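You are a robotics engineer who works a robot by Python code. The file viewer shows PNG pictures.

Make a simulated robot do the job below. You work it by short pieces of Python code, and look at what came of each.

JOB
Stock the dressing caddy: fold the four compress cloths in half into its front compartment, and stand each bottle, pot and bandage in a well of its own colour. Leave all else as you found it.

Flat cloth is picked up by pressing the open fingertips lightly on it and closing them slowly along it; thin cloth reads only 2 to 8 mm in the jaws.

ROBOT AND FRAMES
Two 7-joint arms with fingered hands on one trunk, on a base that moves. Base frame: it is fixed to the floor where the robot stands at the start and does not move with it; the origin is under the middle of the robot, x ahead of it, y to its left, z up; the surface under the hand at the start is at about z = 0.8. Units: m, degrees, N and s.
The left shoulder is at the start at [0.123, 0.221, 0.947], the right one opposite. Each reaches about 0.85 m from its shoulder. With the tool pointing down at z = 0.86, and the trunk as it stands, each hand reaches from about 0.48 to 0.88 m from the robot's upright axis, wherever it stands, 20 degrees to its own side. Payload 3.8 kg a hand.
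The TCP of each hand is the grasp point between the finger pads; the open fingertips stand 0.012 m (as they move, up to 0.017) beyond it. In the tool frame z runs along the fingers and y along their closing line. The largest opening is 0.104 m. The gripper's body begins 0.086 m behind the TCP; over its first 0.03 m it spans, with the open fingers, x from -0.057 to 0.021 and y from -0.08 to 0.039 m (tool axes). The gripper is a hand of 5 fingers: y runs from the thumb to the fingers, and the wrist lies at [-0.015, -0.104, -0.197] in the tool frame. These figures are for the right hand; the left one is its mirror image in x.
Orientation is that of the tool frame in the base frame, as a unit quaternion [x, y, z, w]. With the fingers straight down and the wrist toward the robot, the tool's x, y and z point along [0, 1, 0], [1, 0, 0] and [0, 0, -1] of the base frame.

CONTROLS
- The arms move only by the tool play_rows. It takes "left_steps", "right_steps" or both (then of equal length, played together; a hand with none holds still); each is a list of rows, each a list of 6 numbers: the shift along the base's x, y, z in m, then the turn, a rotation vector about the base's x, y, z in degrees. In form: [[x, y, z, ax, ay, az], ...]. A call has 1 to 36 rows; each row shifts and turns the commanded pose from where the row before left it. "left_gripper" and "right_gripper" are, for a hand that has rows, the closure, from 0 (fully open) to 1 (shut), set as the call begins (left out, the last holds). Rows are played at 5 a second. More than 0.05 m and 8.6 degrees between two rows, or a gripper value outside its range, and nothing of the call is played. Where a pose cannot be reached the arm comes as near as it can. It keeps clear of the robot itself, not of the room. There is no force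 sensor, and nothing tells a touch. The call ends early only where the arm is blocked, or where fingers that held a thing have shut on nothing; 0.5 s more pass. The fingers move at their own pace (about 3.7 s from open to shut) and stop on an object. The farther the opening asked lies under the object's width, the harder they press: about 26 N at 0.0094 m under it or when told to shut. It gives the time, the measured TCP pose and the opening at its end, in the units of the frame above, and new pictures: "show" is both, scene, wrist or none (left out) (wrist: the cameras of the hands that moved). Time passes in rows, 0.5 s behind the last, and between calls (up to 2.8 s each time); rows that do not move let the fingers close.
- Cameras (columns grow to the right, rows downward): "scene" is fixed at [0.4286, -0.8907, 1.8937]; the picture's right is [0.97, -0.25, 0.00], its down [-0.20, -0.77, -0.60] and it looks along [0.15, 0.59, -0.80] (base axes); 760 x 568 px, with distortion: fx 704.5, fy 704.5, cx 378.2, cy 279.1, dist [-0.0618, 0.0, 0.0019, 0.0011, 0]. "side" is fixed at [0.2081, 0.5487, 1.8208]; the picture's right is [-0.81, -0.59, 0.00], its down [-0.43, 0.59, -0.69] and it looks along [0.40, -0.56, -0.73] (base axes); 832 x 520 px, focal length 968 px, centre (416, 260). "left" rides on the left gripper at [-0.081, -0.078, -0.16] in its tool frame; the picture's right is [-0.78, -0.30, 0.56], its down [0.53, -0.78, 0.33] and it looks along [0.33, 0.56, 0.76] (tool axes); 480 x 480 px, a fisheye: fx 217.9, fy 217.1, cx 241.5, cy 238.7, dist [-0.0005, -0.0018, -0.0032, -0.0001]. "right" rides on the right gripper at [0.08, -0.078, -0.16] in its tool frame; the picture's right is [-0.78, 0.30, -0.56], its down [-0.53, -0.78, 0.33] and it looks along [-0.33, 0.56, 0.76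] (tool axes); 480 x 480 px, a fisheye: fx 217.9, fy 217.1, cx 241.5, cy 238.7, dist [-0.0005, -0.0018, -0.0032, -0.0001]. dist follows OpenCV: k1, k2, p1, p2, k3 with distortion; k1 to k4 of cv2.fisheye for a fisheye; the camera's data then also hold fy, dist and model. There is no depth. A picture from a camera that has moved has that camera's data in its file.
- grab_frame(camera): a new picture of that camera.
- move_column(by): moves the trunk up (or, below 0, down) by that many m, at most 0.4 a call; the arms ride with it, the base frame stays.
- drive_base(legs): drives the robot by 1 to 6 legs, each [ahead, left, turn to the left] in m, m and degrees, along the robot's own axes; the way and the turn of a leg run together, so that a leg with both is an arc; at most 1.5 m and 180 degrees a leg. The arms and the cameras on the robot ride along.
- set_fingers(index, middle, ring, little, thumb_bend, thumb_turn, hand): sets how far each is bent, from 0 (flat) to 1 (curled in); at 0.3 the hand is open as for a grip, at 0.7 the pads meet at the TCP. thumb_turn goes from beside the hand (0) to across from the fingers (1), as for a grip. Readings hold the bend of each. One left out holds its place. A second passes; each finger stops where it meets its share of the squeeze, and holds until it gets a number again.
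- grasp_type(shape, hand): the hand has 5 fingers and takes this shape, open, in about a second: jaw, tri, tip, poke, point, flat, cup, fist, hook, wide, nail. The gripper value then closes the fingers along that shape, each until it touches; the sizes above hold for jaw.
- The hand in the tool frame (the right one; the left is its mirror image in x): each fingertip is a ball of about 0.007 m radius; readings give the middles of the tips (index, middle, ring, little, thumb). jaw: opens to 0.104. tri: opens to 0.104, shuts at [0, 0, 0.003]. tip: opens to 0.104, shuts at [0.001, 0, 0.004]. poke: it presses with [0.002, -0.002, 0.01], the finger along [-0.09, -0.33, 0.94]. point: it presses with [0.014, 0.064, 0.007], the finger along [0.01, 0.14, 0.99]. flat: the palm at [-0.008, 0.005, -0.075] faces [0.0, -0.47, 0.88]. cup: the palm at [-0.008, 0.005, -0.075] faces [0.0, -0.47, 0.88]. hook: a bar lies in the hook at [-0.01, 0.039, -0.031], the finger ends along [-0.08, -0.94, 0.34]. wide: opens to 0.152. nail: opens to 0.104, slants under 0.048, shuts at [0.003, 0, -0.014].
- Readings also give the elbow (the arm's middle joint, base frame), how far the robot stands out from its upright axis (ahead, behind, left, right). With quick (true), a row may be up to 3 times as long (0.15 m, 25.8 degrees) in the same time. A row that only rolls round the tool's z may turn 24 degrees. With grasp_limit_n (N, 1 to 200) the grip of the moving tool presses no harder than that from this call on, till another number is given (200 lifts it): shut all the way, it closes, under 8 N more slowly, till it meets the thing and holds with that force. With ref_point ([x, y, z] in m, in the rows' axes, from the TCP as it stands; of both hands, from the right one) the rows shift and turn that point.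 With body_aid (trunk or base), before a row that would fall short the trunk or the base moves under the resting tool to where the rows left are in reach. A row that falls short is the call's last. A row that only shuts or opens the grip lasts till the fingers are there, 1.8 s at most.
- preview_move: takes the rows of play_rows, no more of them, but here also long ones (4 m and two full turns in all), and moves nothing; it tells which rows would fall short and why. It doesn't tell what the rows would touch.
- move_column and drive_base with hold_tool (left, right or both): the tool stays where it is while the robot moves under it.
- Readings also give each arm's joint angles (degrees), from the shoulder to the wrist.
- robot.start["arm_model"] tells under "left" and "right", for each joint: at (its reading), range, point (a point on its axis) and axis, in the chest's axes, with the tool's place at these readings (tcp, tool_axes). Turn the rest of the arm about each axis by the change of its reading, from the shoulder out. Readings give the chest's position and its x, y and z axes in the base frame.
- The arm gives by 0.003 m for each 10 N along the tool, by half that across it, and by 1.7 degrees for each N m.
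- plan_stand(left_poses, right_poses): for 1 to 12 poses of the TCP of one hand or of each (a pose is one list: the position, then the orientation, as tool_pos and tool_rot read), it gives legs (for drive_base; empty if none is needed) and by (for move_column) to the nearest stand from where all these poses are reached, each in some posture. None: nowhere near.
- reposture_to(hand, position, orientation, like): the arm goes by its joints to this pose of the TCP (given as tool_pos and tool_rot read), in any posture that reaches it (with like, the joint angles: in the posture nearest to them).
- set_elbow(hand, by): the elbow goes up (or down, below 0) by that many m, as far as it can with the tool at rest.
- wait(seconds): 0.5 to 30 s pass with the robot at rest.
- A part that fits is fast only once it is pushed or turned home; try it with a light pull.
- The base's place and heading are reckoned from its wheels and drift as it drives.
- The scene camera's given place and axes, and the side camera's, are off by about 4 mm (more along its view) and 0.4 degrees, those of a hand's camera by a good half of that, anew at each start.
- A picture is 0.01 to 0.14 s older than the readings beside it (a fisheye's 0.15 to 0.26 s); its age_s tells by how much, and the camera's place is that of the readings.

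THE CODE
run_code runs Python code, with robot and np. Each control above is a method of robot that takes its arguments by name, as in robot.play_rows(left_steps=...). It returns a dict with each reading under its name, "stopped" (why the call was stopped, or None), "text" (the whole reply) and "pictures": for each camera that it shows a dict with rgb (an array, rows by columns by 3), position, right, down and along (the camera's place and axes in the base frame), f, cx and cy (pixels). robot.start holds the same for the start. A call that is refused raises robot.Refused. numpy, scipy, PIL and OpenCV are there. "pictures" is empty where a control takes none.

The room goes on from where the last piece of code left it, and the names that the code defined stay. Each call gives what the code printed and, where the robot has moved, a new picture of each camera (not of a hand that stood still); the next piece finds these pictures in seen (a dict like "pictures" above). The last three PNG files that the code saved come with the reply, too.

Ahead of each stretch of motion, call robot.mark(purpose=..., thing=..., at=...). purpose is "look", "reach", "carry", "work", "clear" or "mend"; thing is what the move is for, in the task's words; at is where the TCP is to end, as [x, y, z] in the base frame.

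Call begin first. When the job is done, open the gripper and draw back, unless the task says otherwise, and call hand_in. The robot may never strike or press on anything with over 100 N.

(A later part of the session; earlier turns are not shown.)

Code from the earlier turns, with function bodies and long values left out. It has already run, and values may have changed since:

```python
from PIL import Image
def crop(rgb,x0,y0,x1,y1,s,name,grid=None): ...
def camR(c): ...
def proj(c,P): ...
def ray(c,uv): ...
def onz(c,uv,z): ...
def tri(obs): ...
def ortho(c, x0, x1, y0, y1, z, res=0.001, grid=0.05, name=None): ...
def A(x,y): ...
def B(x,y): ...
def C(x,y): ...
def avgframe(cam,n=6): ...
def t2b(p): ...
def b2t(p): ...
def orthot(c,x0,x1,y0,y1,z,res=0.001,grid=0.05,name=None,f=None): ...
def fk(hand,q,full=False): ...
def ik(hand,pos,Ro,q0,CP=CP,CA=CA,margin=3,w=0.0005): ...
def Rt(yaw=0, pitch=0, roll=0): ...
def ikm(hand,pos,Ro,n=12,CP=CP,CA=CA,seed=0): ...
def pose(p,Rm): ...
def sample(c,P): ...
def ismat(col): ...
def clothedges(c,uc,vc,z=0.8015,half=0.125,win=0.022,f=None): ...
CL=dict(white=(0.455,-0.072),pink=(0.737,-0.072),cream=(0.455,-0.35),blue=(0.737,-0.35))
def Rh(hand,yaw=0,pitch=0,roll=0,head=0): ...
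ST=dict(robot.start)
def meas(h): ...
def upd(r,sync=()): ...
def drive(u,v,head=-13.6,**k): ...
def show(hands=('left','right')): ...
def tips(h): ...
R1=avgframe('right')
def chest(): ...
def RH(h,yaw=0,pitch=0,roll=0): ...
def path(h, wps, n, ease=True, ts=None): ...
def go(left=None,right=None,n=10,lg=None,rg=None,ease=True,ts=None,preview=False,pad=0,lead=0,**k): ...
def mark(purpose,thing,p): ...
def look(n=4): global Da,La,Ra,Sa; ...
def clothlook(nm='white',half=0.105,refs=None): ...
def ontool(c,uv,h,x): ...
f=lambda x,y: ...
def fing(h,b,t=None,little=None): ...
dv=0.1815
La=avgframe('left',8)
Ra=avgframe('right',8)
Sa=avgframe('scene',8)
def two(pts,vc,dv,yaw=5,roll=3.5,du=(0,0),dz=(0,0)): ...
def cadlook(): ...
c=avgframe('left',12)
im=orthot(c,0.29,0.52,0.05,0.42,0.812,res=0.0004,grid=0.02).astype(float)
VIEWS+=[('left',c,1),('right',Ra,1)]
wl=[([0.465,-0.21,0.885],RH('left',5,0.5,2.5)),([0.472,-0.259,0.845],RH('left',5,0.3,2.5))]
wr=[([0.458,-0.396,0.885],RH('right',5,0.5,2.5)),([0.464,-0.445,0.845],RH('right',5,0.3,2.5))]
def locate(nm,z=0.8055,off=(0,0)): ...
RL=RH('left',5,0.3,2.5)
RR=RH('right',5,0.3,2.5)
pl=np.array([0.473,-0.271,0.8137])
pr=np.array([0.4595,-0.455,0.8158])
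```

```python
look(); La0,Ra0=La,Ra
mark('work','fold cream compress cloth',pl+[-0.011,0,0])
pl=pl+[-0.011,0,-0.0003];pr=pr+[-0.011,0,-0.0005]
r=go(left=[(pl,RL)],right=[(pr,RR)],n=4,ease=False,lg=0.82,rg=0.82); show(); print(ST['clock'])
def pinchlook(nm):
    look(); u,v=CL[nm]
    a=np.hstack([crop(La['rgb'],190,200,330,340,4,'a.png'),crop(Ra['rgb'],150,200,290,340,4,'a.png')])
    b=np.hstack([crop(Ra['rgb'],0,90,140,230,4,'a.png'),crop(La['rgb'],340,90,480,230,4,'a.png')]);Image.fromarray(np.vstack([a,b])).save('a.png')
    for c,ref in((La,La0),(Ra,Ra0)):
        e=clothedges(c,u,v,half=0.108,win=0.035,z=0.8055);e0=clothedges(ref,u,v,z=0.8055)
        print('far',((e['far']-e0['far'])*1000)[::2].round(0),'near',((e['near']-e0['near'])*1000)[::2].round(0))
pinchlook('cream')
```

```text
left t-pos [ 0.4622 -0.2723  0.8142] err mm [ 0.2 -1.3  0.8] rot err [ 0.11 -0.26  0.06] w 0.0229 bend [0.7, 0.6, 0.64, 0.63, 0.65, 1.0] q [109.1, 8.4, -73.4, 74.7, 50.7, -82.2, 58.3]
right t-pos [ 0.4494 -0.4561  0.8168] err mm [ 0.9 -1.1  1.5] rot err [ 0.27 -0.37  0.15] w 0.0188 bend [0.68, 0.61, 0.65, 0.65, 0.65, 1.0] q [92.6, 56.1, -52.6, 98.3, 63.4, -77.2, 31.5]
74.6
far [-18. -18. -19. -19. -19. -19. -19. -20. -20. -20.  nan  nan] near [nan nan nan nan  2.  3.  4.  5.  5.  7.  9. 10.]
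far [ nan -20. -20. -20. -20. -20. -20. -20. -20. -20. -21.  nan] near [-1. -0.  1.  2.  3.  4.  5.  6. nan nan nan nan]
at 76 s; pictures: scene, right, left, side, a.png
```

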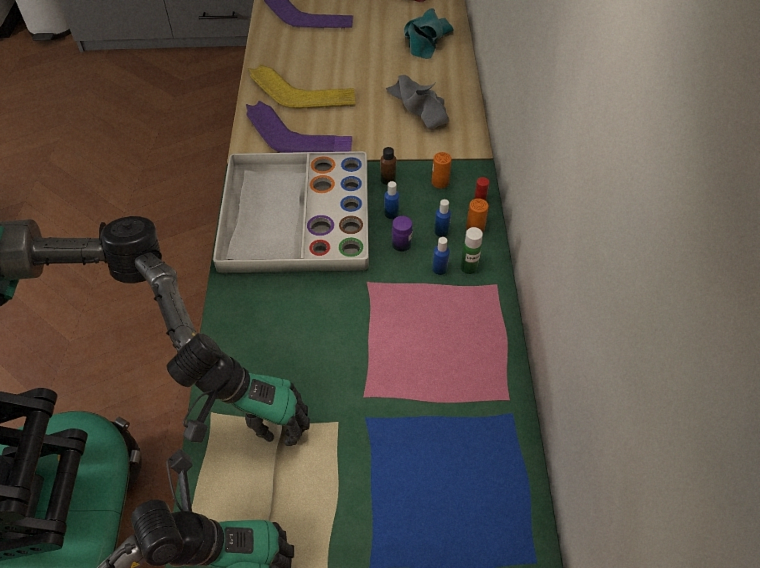

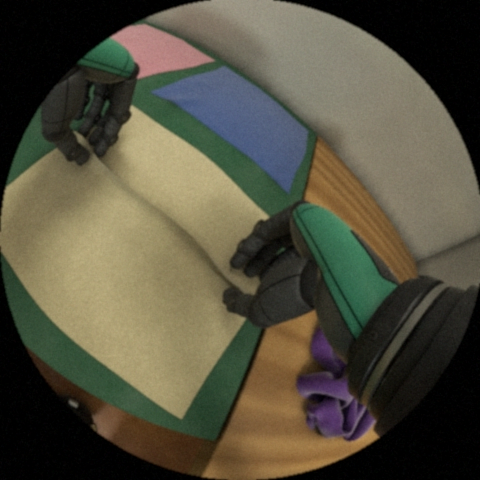

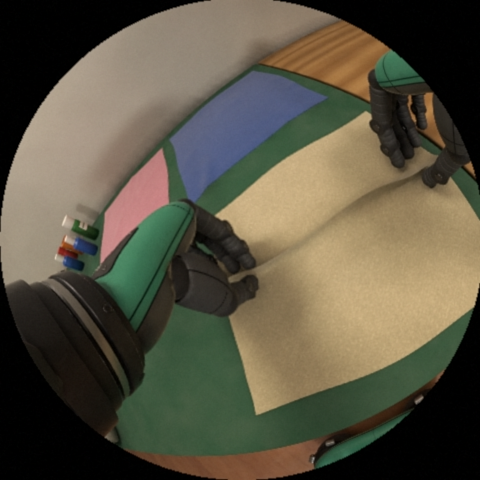

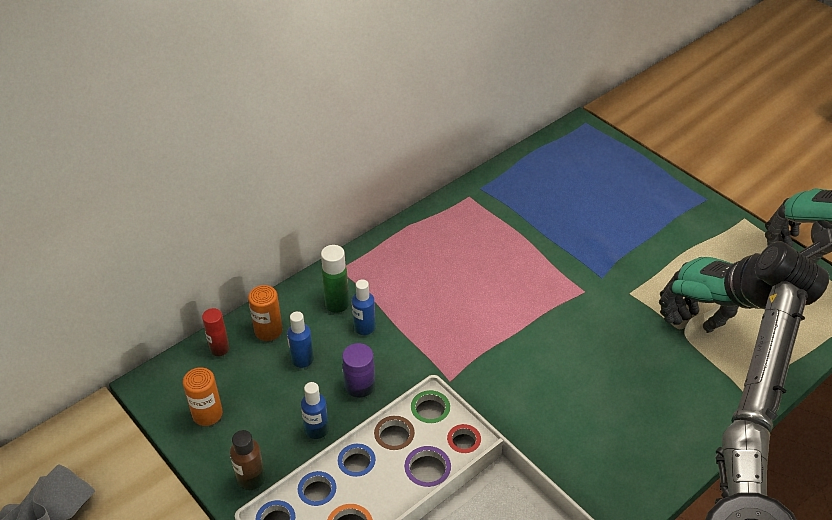

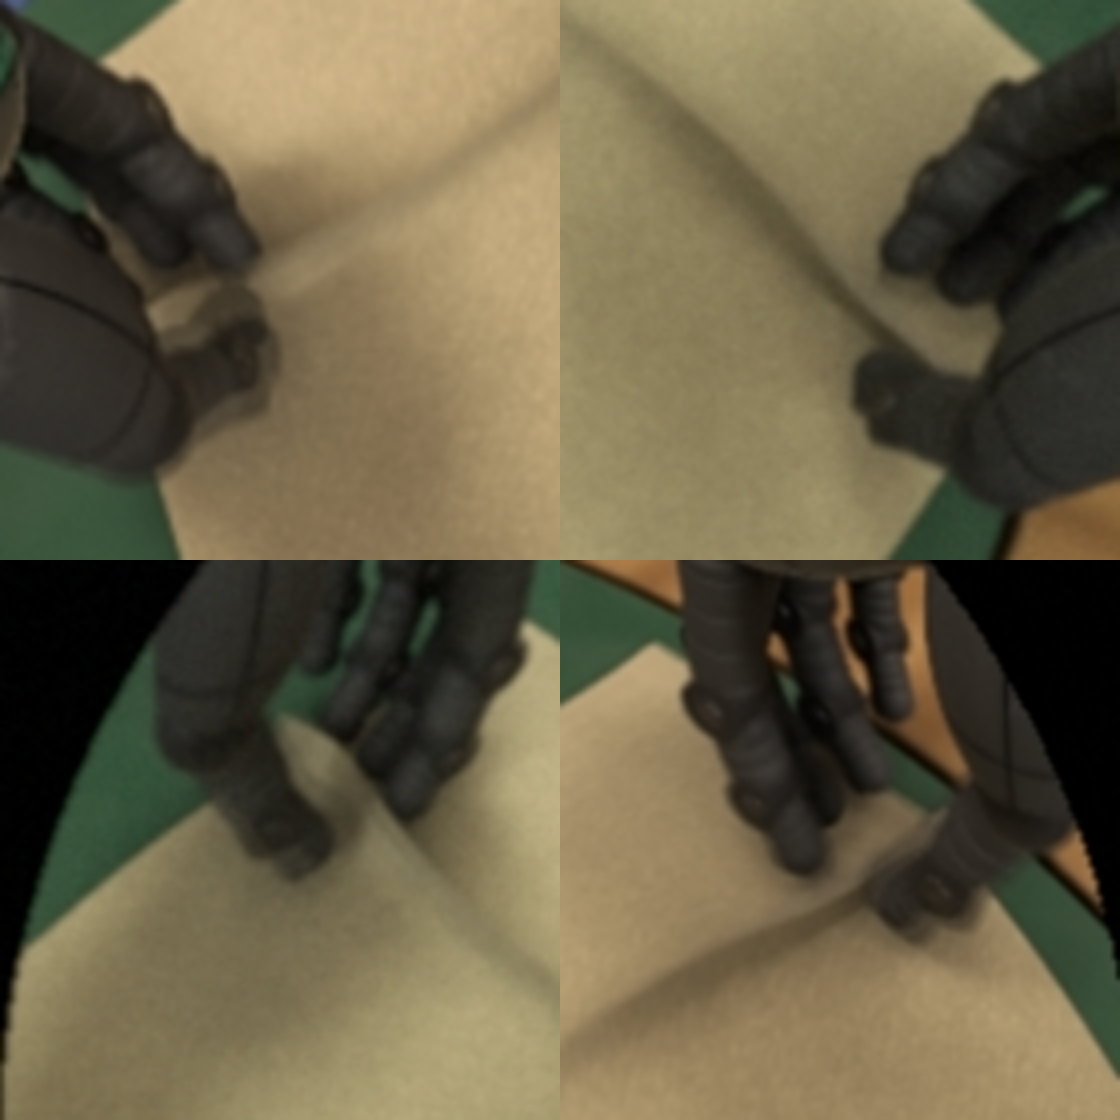

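```python
fing('left',0.725);fing('right',0.725)
show(); pinchlook('cream')
```

```text
left 0.725 [0.71, 0.71, 0.72, 0.7, 0.7, 1.0] w 0.0017 err [-0.7 -1.4  2.2] [[0.0064, 0.0026], [0.0043, 0.0009], [-0.0088, 0.0031]]
right 0.725 [0.71, 0.72, 0.72, 0.69, 0.69, 1.0] w 0.0 err [-0.9 -1.   1.2] [[0.0072, 0.0029], [0.0042, 0.0006], [-0.0071, 0.003]]
left t-pos [ 0.4613 -0.2724  0.8156] err mm [-0.7 -1.4  2.2] rot err [ 0.17 -0.01  0.12] w 0.0017 bend [0.71, 0.71, 0.72, 0.7, 0.7, 1.0] q [109.2, 8.3, -73.3, 74.5, 50.9, -82.4, 58.2]
right t-pos [ 0.4476 -0.456   0.8165] err mm [-0.9 -1.   1.2] rot err [ 0.21 -0.05 -0.01] w 0.0 bend [0.71, 0.72, 0.72, 0.69, 0.69, 1.0] q [92.5, 56.1, -52.7, 98.3, 63.5, -77.4, 31.6]
far [-26. -26. -27. -27. -28. -28. -29. -29. -30. -31.  nan  nan] near [nan nan nan nan  6.  7.  7.  8.  9. 10. 11. 12.]
far [-26. -27. -27. -28. -28. -28. -29. -30. -30. -31. -32.  nan] near [ 5.  5.  6.  6.  7.  7.  8.  9. nan nan nan nan]
at 78 s; pictures: scene, right, left, side, a.png
```

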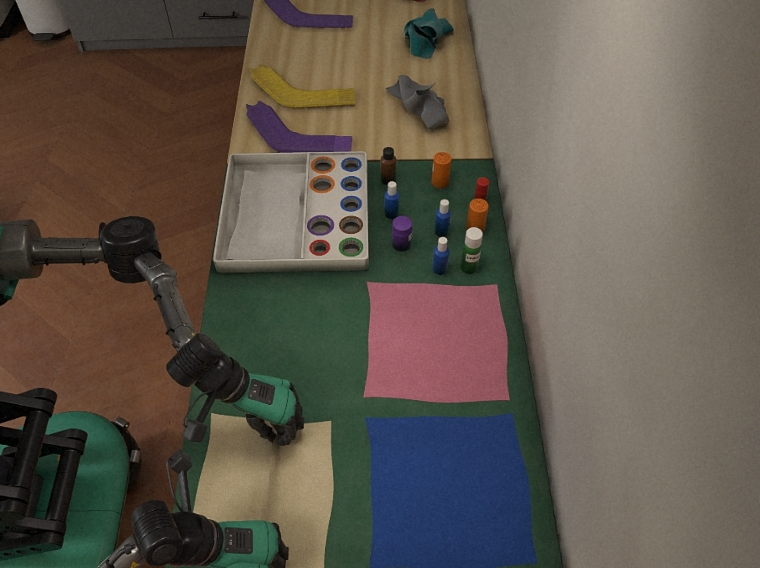

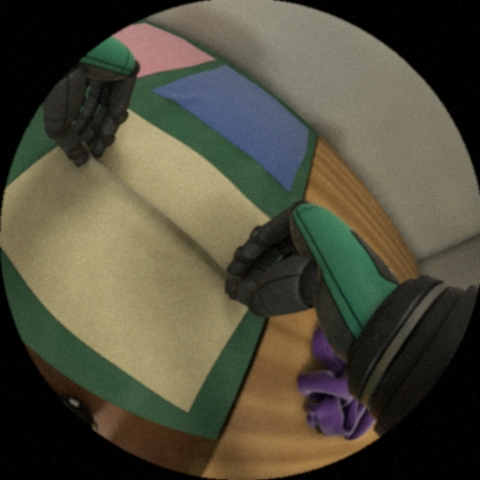

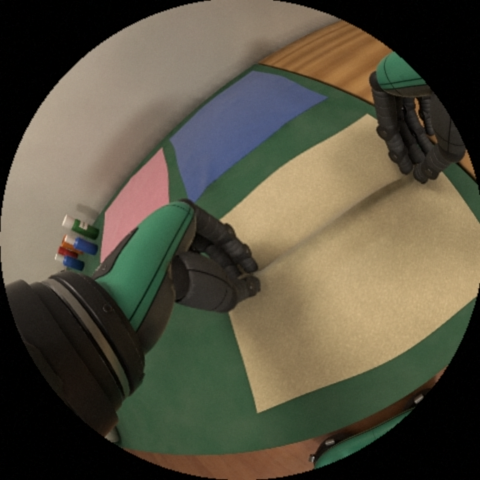

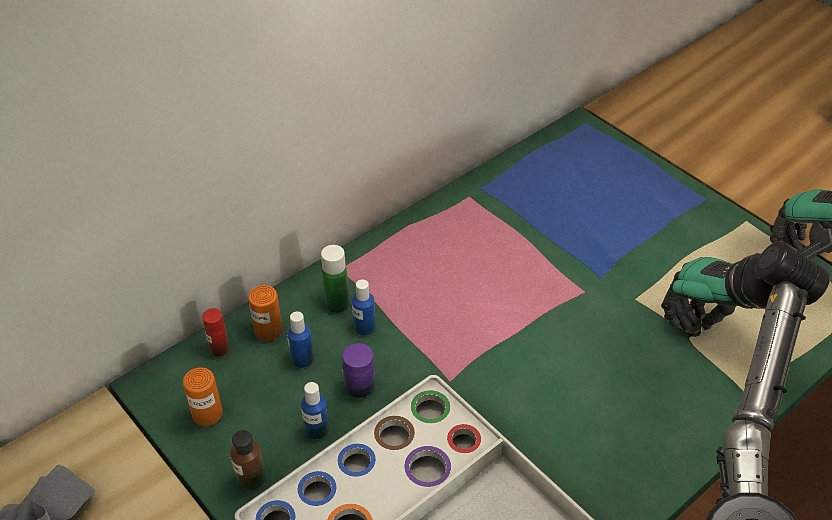

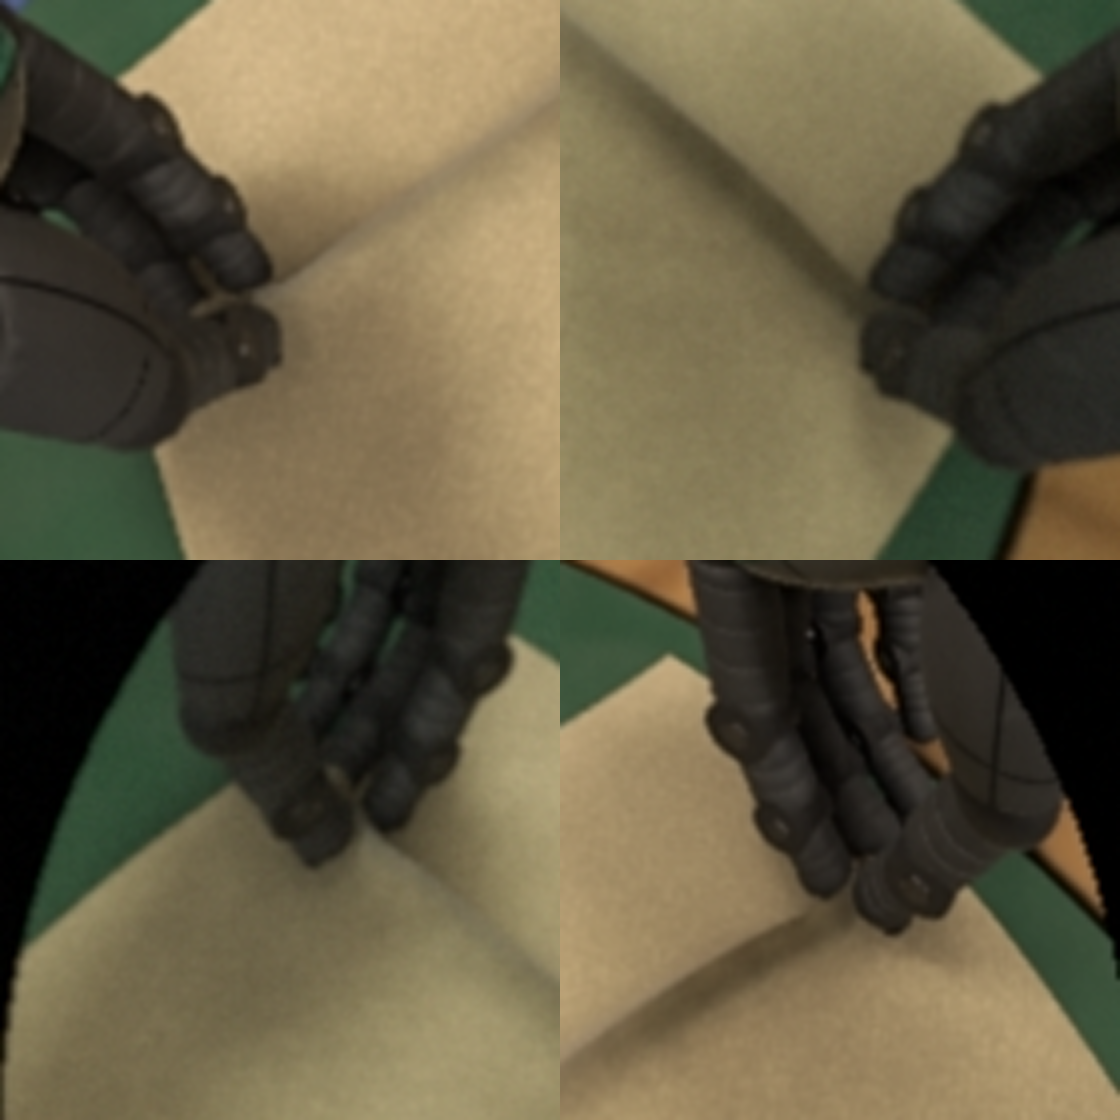

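```python
mark('work','fold cream compress cloth',[0.46,-0.271,0.985])
r=go(left=[([0.461,-0.271,0.865],RL)],right=[([0.450,-0.455,0.866],RR)],n=8); show(); pinchlook('cream')
```

```text
left t-pos [ 0.4609 -0.2732  0.8649] err mm [-0.1 -2.2 -0.1] rot err [ 0.17 -0.02 -0.04] w 0.0006 bend [0.71, 0.71, 0.72, 0.7, 0.7, 1.0] q [114.0, 6.8, -71.0, 71.8, 54.2, -85.7, 55.9]
right t-pos [ 0.4503 -0.4563  0.8661] err mm [ 0.3 -1.3  0.1] rot err [ 0.24 -0.21  0.15] w 0.0 bend [0.71, 0.72, 0.72, 0.69, 0.69, 1.0] q [97.9, 53.4, -50.6, 95.2, 65.4, -83.4, 29.7]
far [ nan  nan -45. -46. -46. -46. -47. -48. -49. -50.  nan  nan] near [nan nan nan nan 25. 26. 27. 28. 29. 31. 32. 33.]
far [ nan  nan  nan -47. -47. -48. -48. -49. -49.  nan  nan  nan] near [23. 23. 24. 25. 26. 27. 28. 29. nan nan nan nan]
at 80 s; pictures: scene, right, left, side, a.png
```

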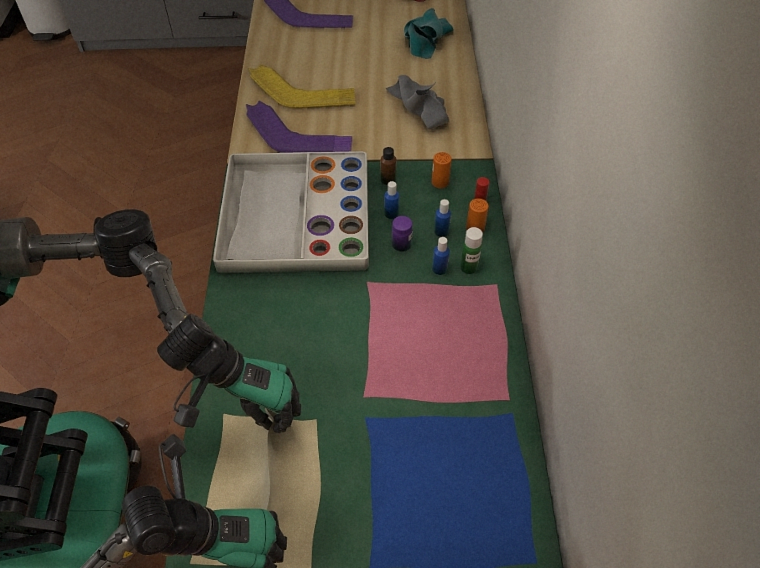

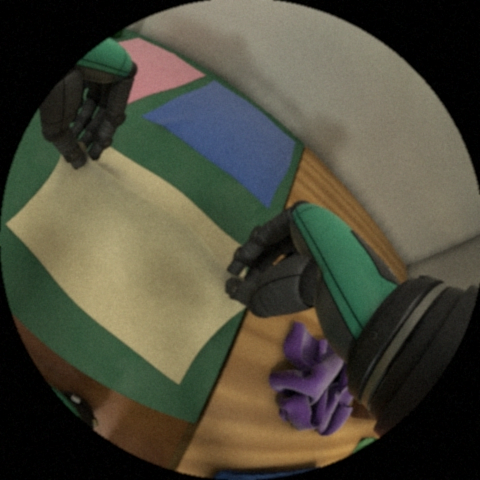

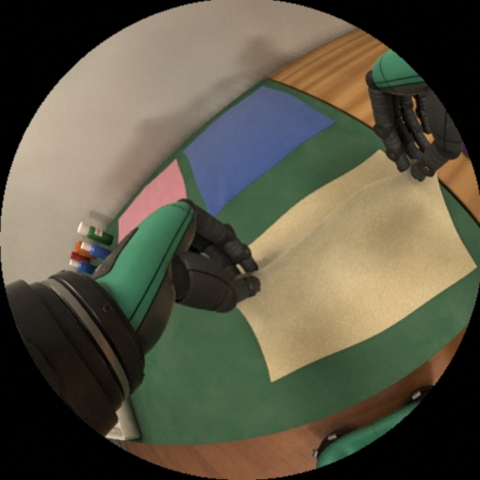

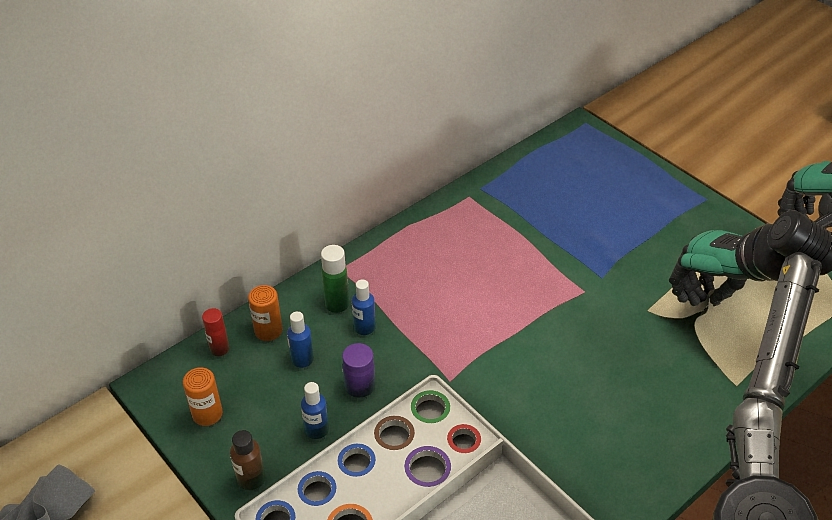

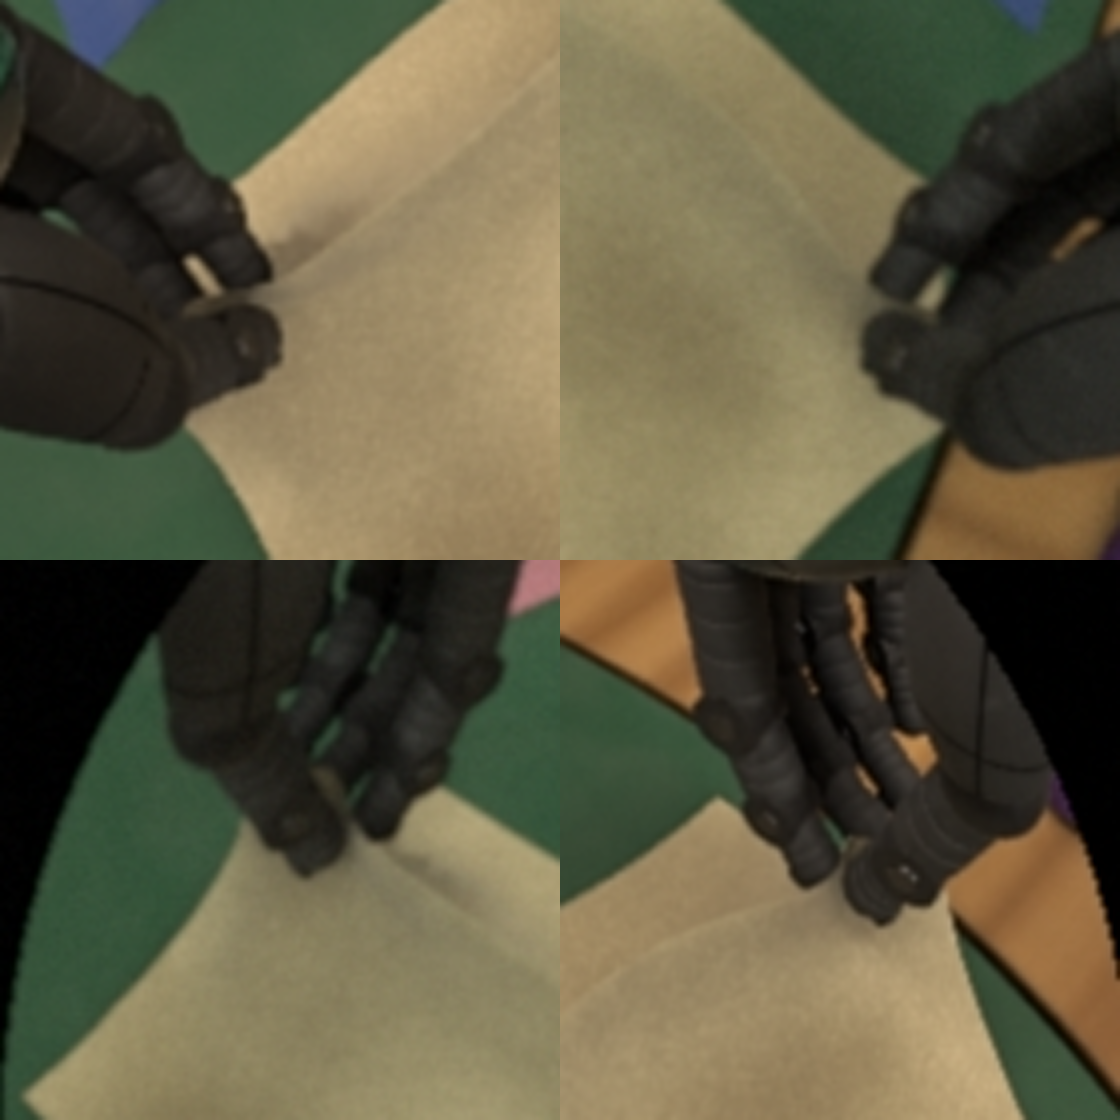

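```python
mark('carry','cream compress cloth',[0.475,0.328,0.985])
dv=0.184
print(b2t(np.r_[ST['robot x, y, heading'][:2],0]))
vc=-0.363
wl=[([0.460,vc+dv/2,0.955],None),([0.466,vc+0.02+dv/2,0.985],None),([0.484,-0.05+dv/2,0.985],RH('left',5,6,2.5))]
wr=[([0.453,vc-dv/2,0.955],None),([0.459,vc+0.02-dv/2,0.985],None),([0.478,-0.05-dv/2,0.985],RH('right',5,6,2.5))]
r=go(left=wl,right=wr,n=24,ts=[0.36,0.52,1]); show()
r=drive(-0.23,0.08); print(ST['robot x, y, heading'],b2t(np.r_[ST['robot x, y, heading'][:2],0])); show()
def hanglook():
    look()
    crop(Sa['rgb'],200,110,380,290,5,'a.png')
    a=np.hstack([crop(La['rgb'],180,100,480,440,2,'b.png'),crop(Ra['rgb'],0,100,300,440,2,'b.png')]);Image.fromarray(a).save('b.png')
    a=np.hstack([orthot(c,0.29,0.65,0.05,0.42,0.836,res=0.0006,grid=0.02) for c in(La,Ra)]);Image.fromarray(a).save('c.png')
hanglook()
```

```text
[-0.21966777 -0.20664733  0.        ]
left t-pos [0.4836 0.0408 0.9848] err mm [-0.4 -1.2 -0.2] rot err [0.19 0.02 0.07] w 0.0006 bend [0.71, 0.71, 0.72, 0.7, 0.7, 1.0] q [116.3, 43.3, -55.0, 79.7, 66.5, -87.1, 25.0]
right t-pos [ 0.4782 -0.1429  0.9854] err mm [ 0.2 -0.9  0.4] rot err [ 0.15 -0.05  0.11] w 0.0 bend [0.71, 0.72, 0.72, 0.69, 0.69, 1.0] q [123.1, 3.4, -62.3, 62.6, 52.6, -89.8, 47.5]
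[-0.2049, 0.1444, -13.4] [-0.23310933  0.09217055  0.        ]
left t-pos [0.4729 0.3348 0.9847] err mm [0. 0. 0.] rot err [0. 0. 0.] w 0.0006 bend [0.71, 0.71, 0.72, 0.7, 0.7, 1.0] q [116.3, 43.2, -55.0, 79.6, 66.5, -87.1, 24.9]
right t-pos [0.4668 0.1512 0.9852] err mm [0. 0. 0.] rot err [0. 0. 0.] w 0.0 bend [0.71, 0.72, 0.72, 0.69, 0.69, 1.0] q [123.1, 3.4, -62.3, 62.6, 52.6, -89.9, 47.5]
at 88 s; pictures: scene, right, left, side, a.png, b.png, c.png
```

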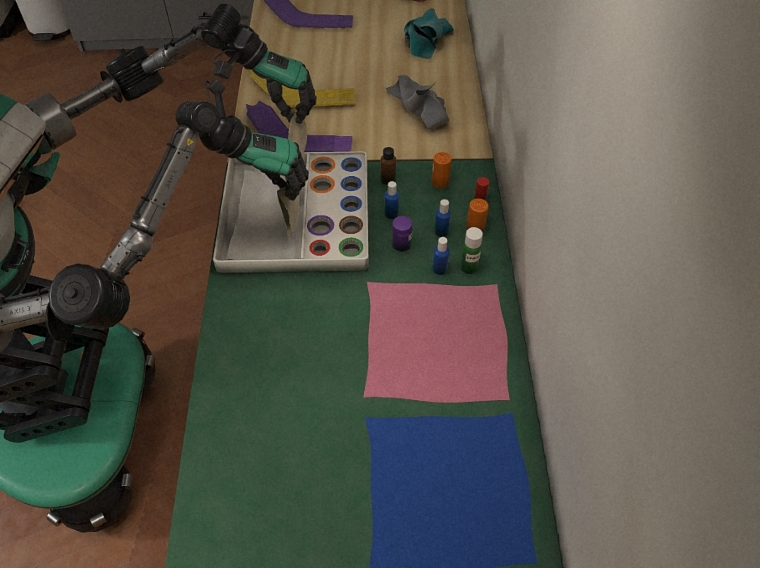

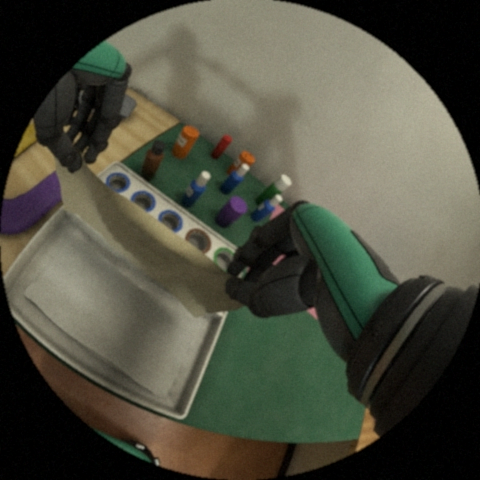

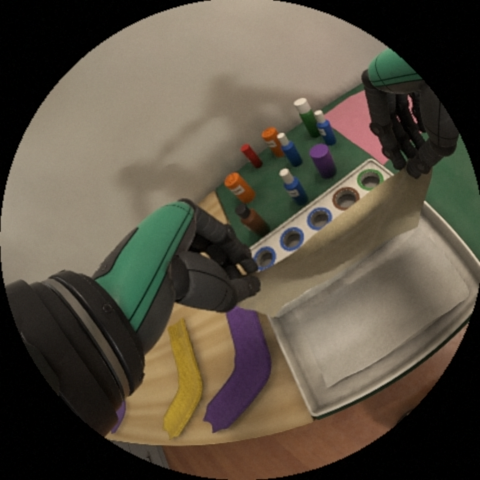

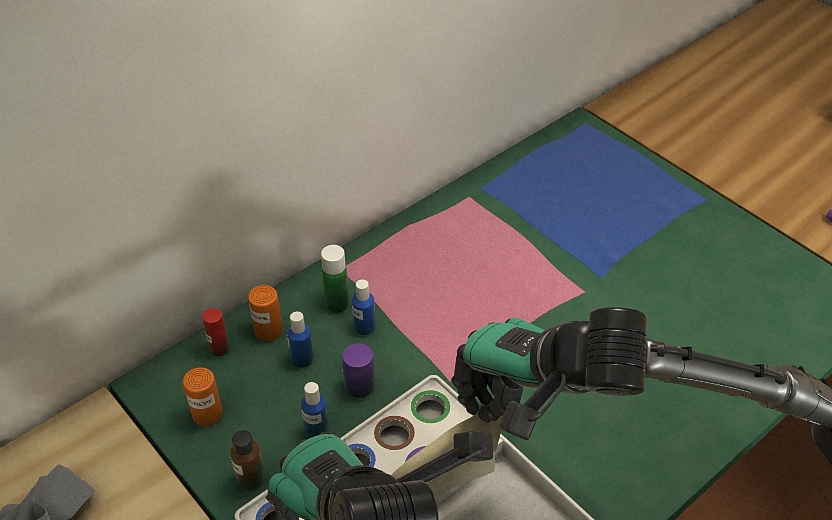

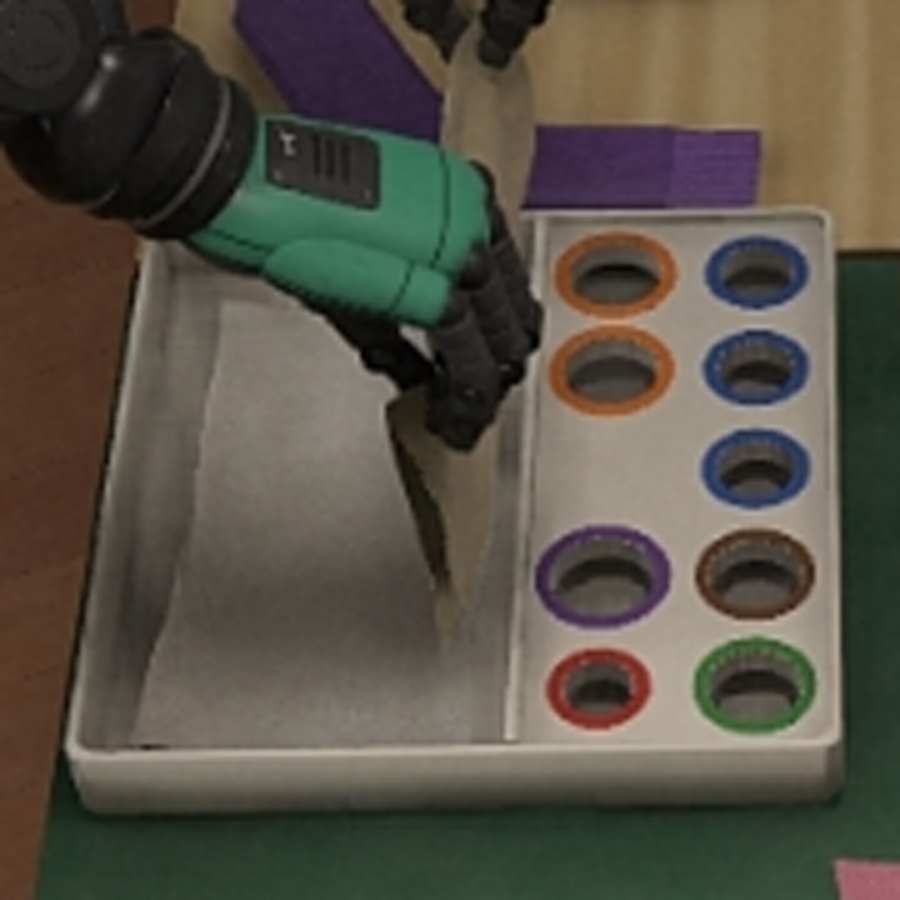

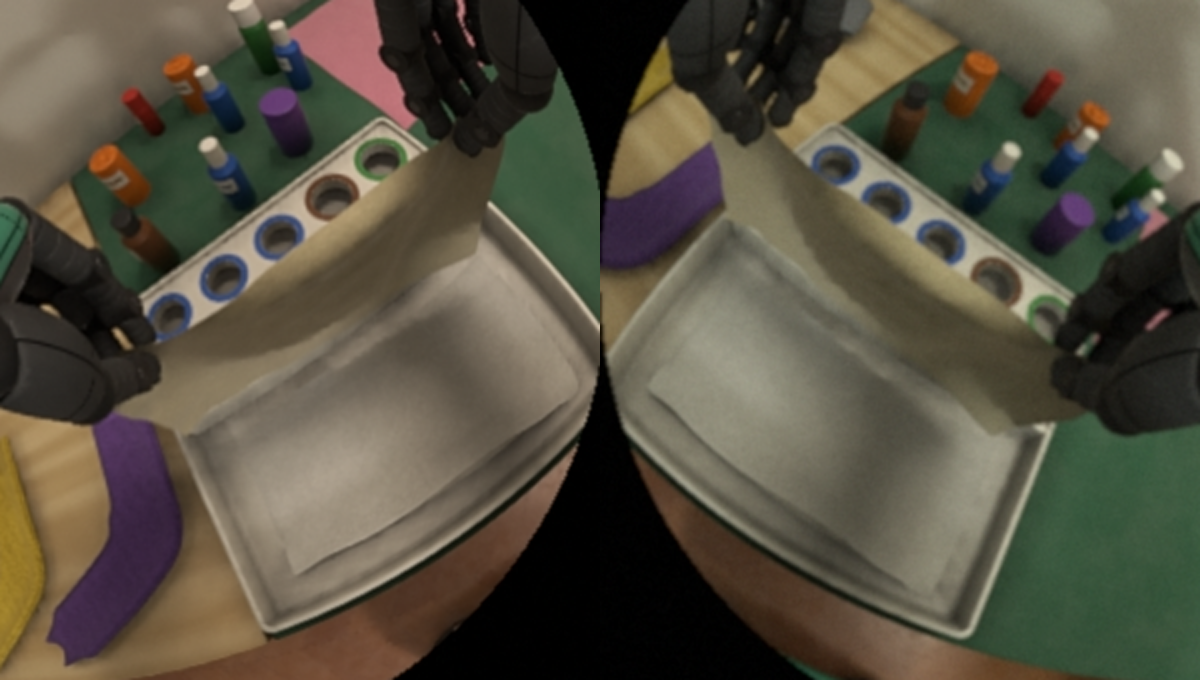

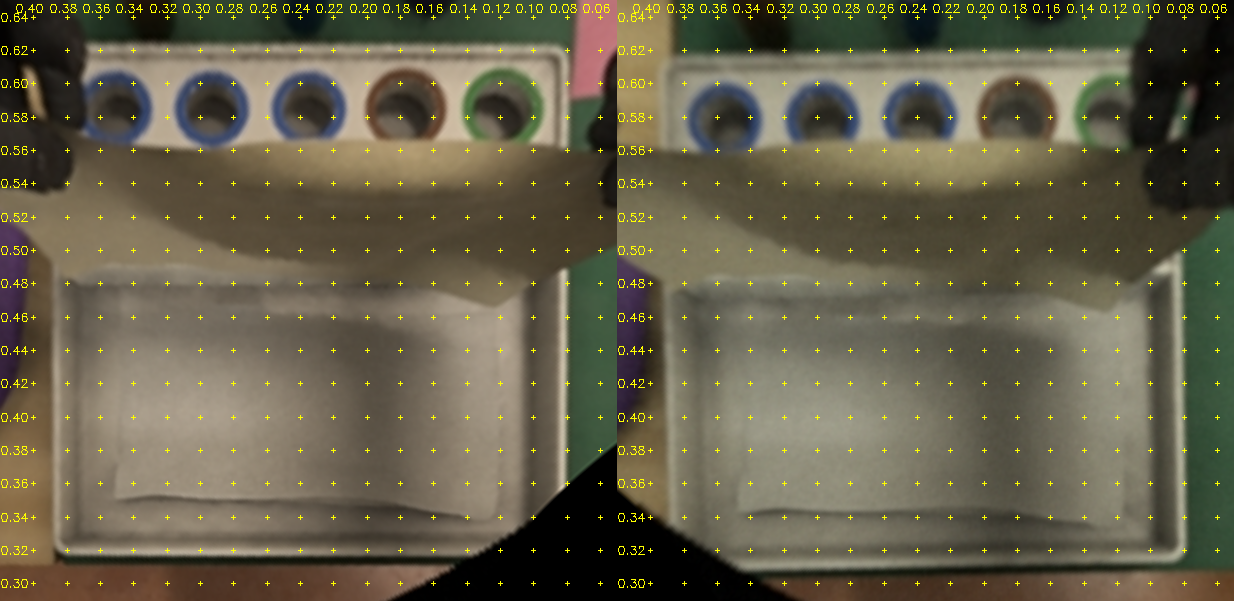

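```python
VIEWS+=[('left',La,2),('right',Ra,2)]
mark('carry','cream compress cloth',[0.364,0.328,0.851])
wl,wr=two([(0.468,0.970,6),(0.464,0.946,7),(0.448,0.926,8),(0.405,0.889,12),(0.378,0.866,15),(0.364,0.851,15)],0.235,dv,roll=2.5,du=(0.001,-0.001))
r=go(left=wl,right=wr,n=22); show(); cadlook()
```

```text
left t-pos [0.3647 0.3262 0.8518] err mm [-0.3 -0.8  0.8] rot err [ 0.17  0.27 -0.18] w 0.0006 bend [0.71, 0.71, 0.72, 0.7, 0.7, 1.0] q [91.4, 73.7, -53.8, 125.7, 58.5, -67.1, 48.0]
right t-pos [0.3629 0.1423 0.851 ] err mm [-0.1 -0.7  0. ] rot err [-0.34  0.39 -0.18] w 0.0 bend [0.71, 0.72, 0.72, 0.69, 0.69, 1.0] q [104.9, 20.5, -70.9, 109.9, 36.8, -94.0, 73.2]
at 93 s; pictures: scene, right, left, side, a.png, b.png, c.png
```

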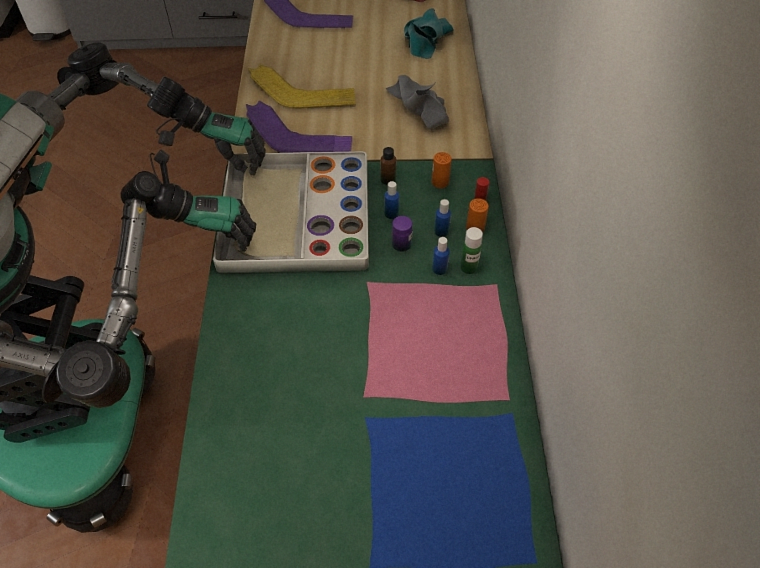

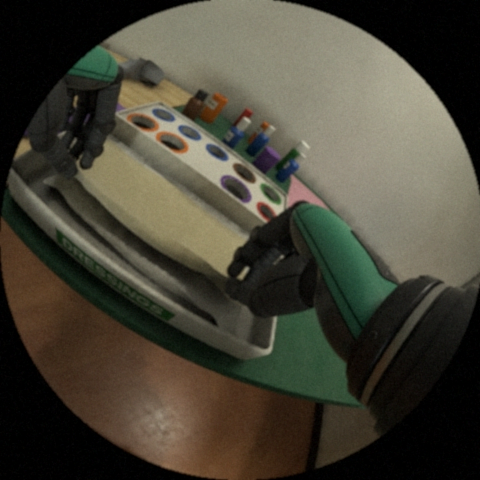

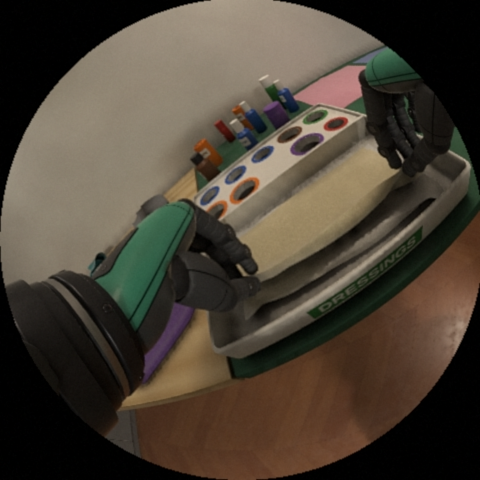

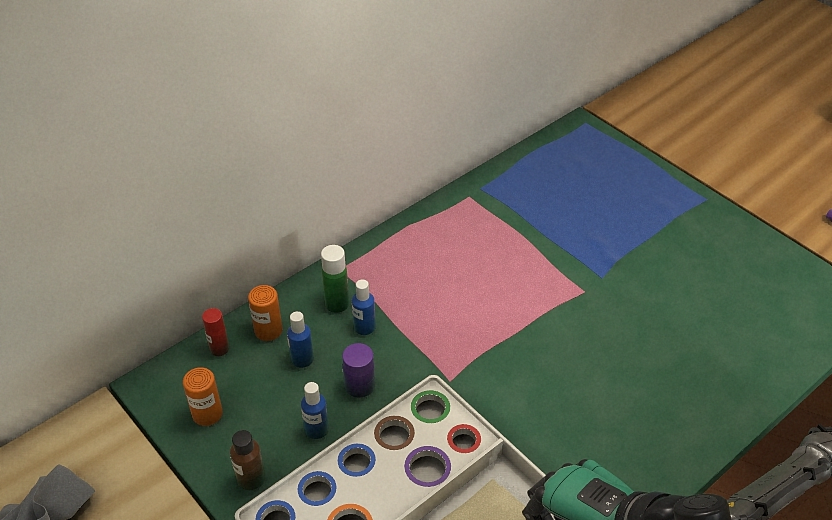

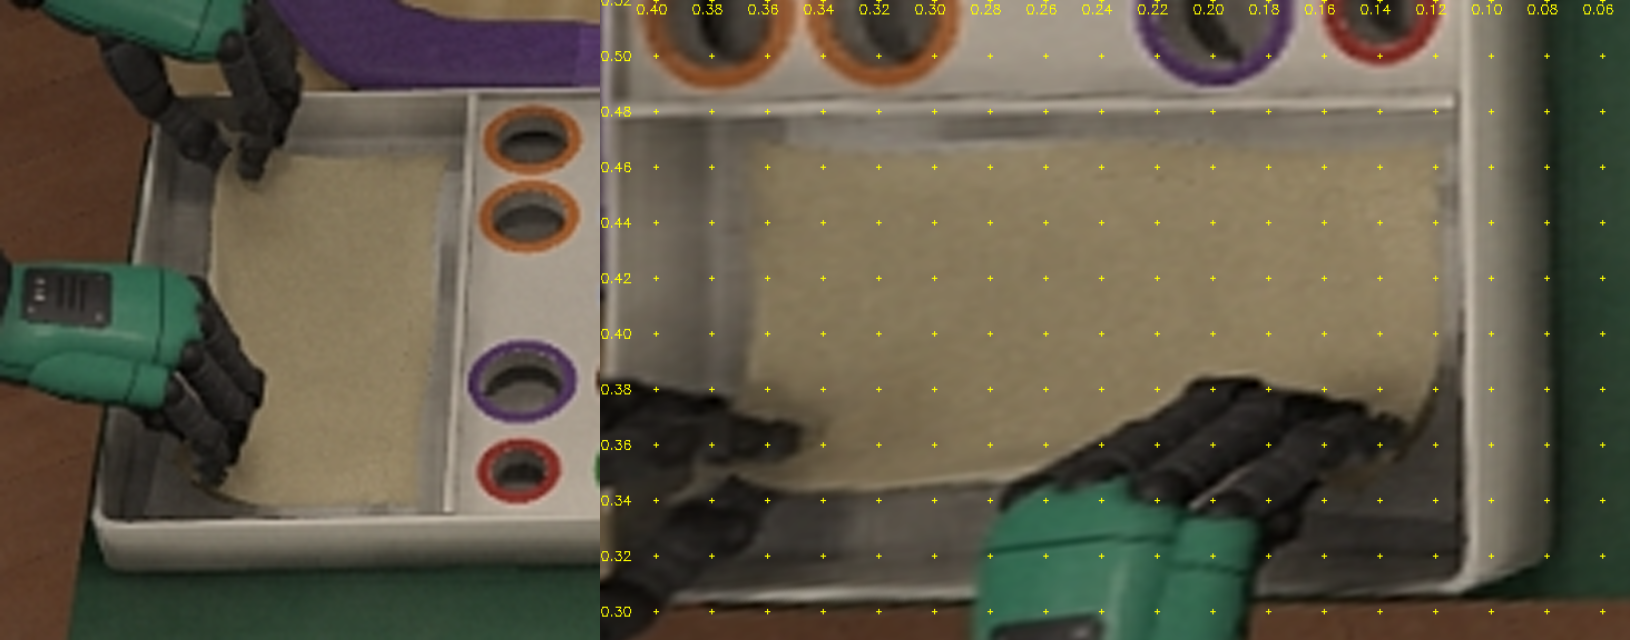

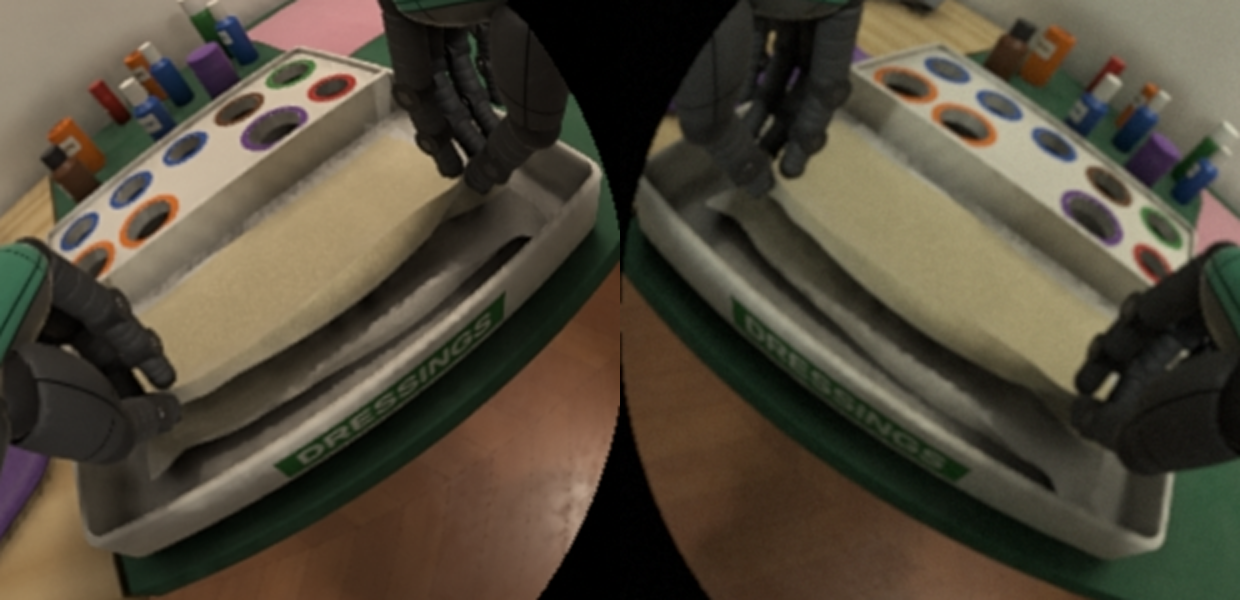

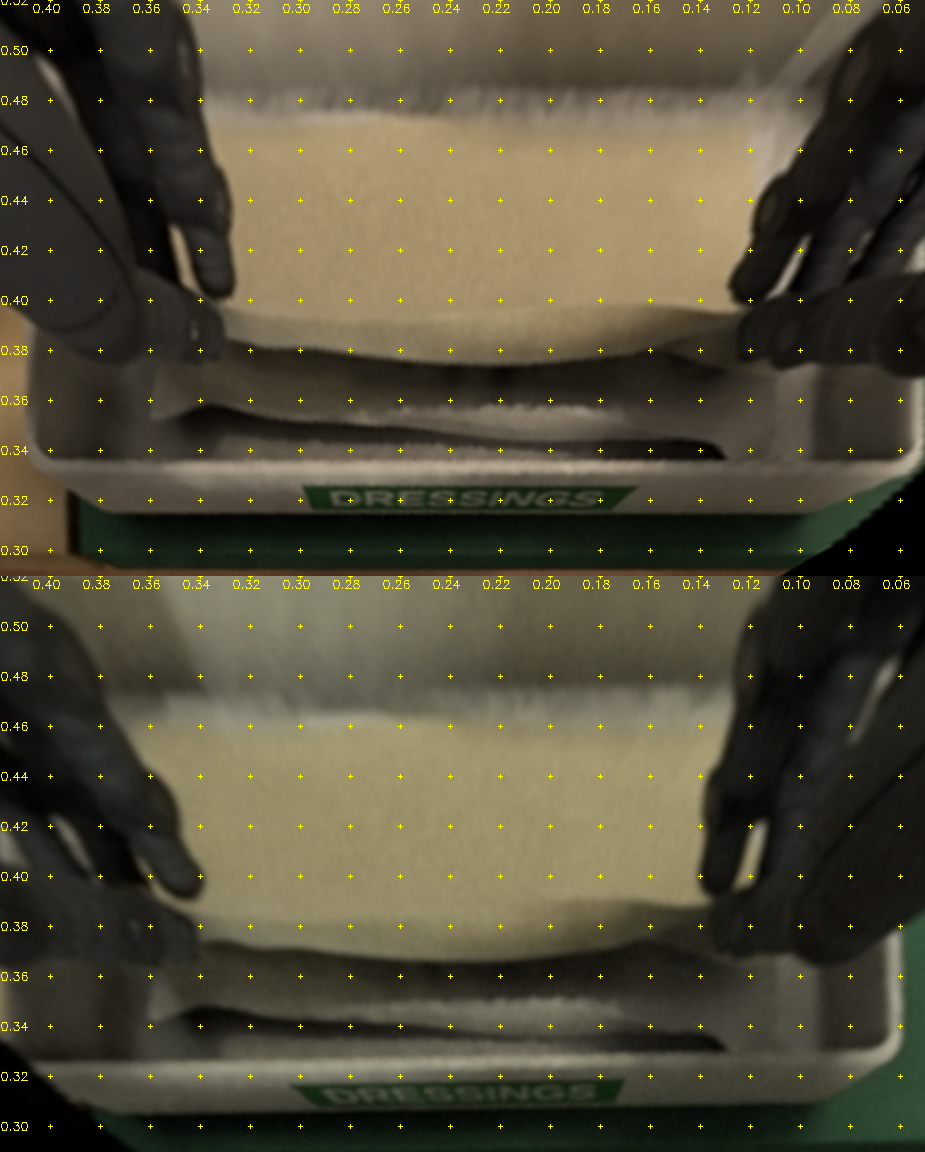

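```python
mark('clear','cream compress cloth',[0.44,0.29,0.93])
wl,wr=two([(0.364,0.851,15)],0.235,dv,roll=2.5,du=(0.001,-0.001))
r=go(left=wl,right=wr,n=1,lg=0.8,rg=0.8)
wl,wr=two([(0.366,0.878,13)],0.235,dv,roll=2.5)
r=go(left=wl+[([0.44,0.29,0.93],RH('left',5,2,2.5))],right=wr+[([0.44,0.29-0.185,0.93],RH('right',5,2,2.5))],n=9,ts=[0.35,1],lg=0.55,rg=0.55)
show(); cadlook()
a=np.hstack([orthot(c,-0.5,0.7,-1.1,0.0,0.8,res=0.0015,grid=0.1) for c in(R1,Ra0)]);Image.fromarray(a).save('b.png')
```

```text
left t-pos [0.4396 0.2888 0.9306] err mm [-0.4 -1.2  0.6] rot err [ 0.04 -0.05 -0.16] w 0.0467 bend [0.52, 0.52, 0.52, 0.52, 0.52, 1.0] q [110.7, 45.0, -56.6, 91.9, 66.2, -88.6, 35.2]
right t-pos [0.4398 0.1047 0.9301] err mm [-0.2 -0.3  0.1] rot err [-0.02  0.16 -0.04] w 0.0455 bend [0.52, 0.52, 0.52, 0.52, 0.53, 1.0] q [115.2, 14.9, -62.1, 79.8, 54.7, -93.5, 51.4]
at 96 s; pictures: scene, right, left, side, a.png, c.png, b.png
```

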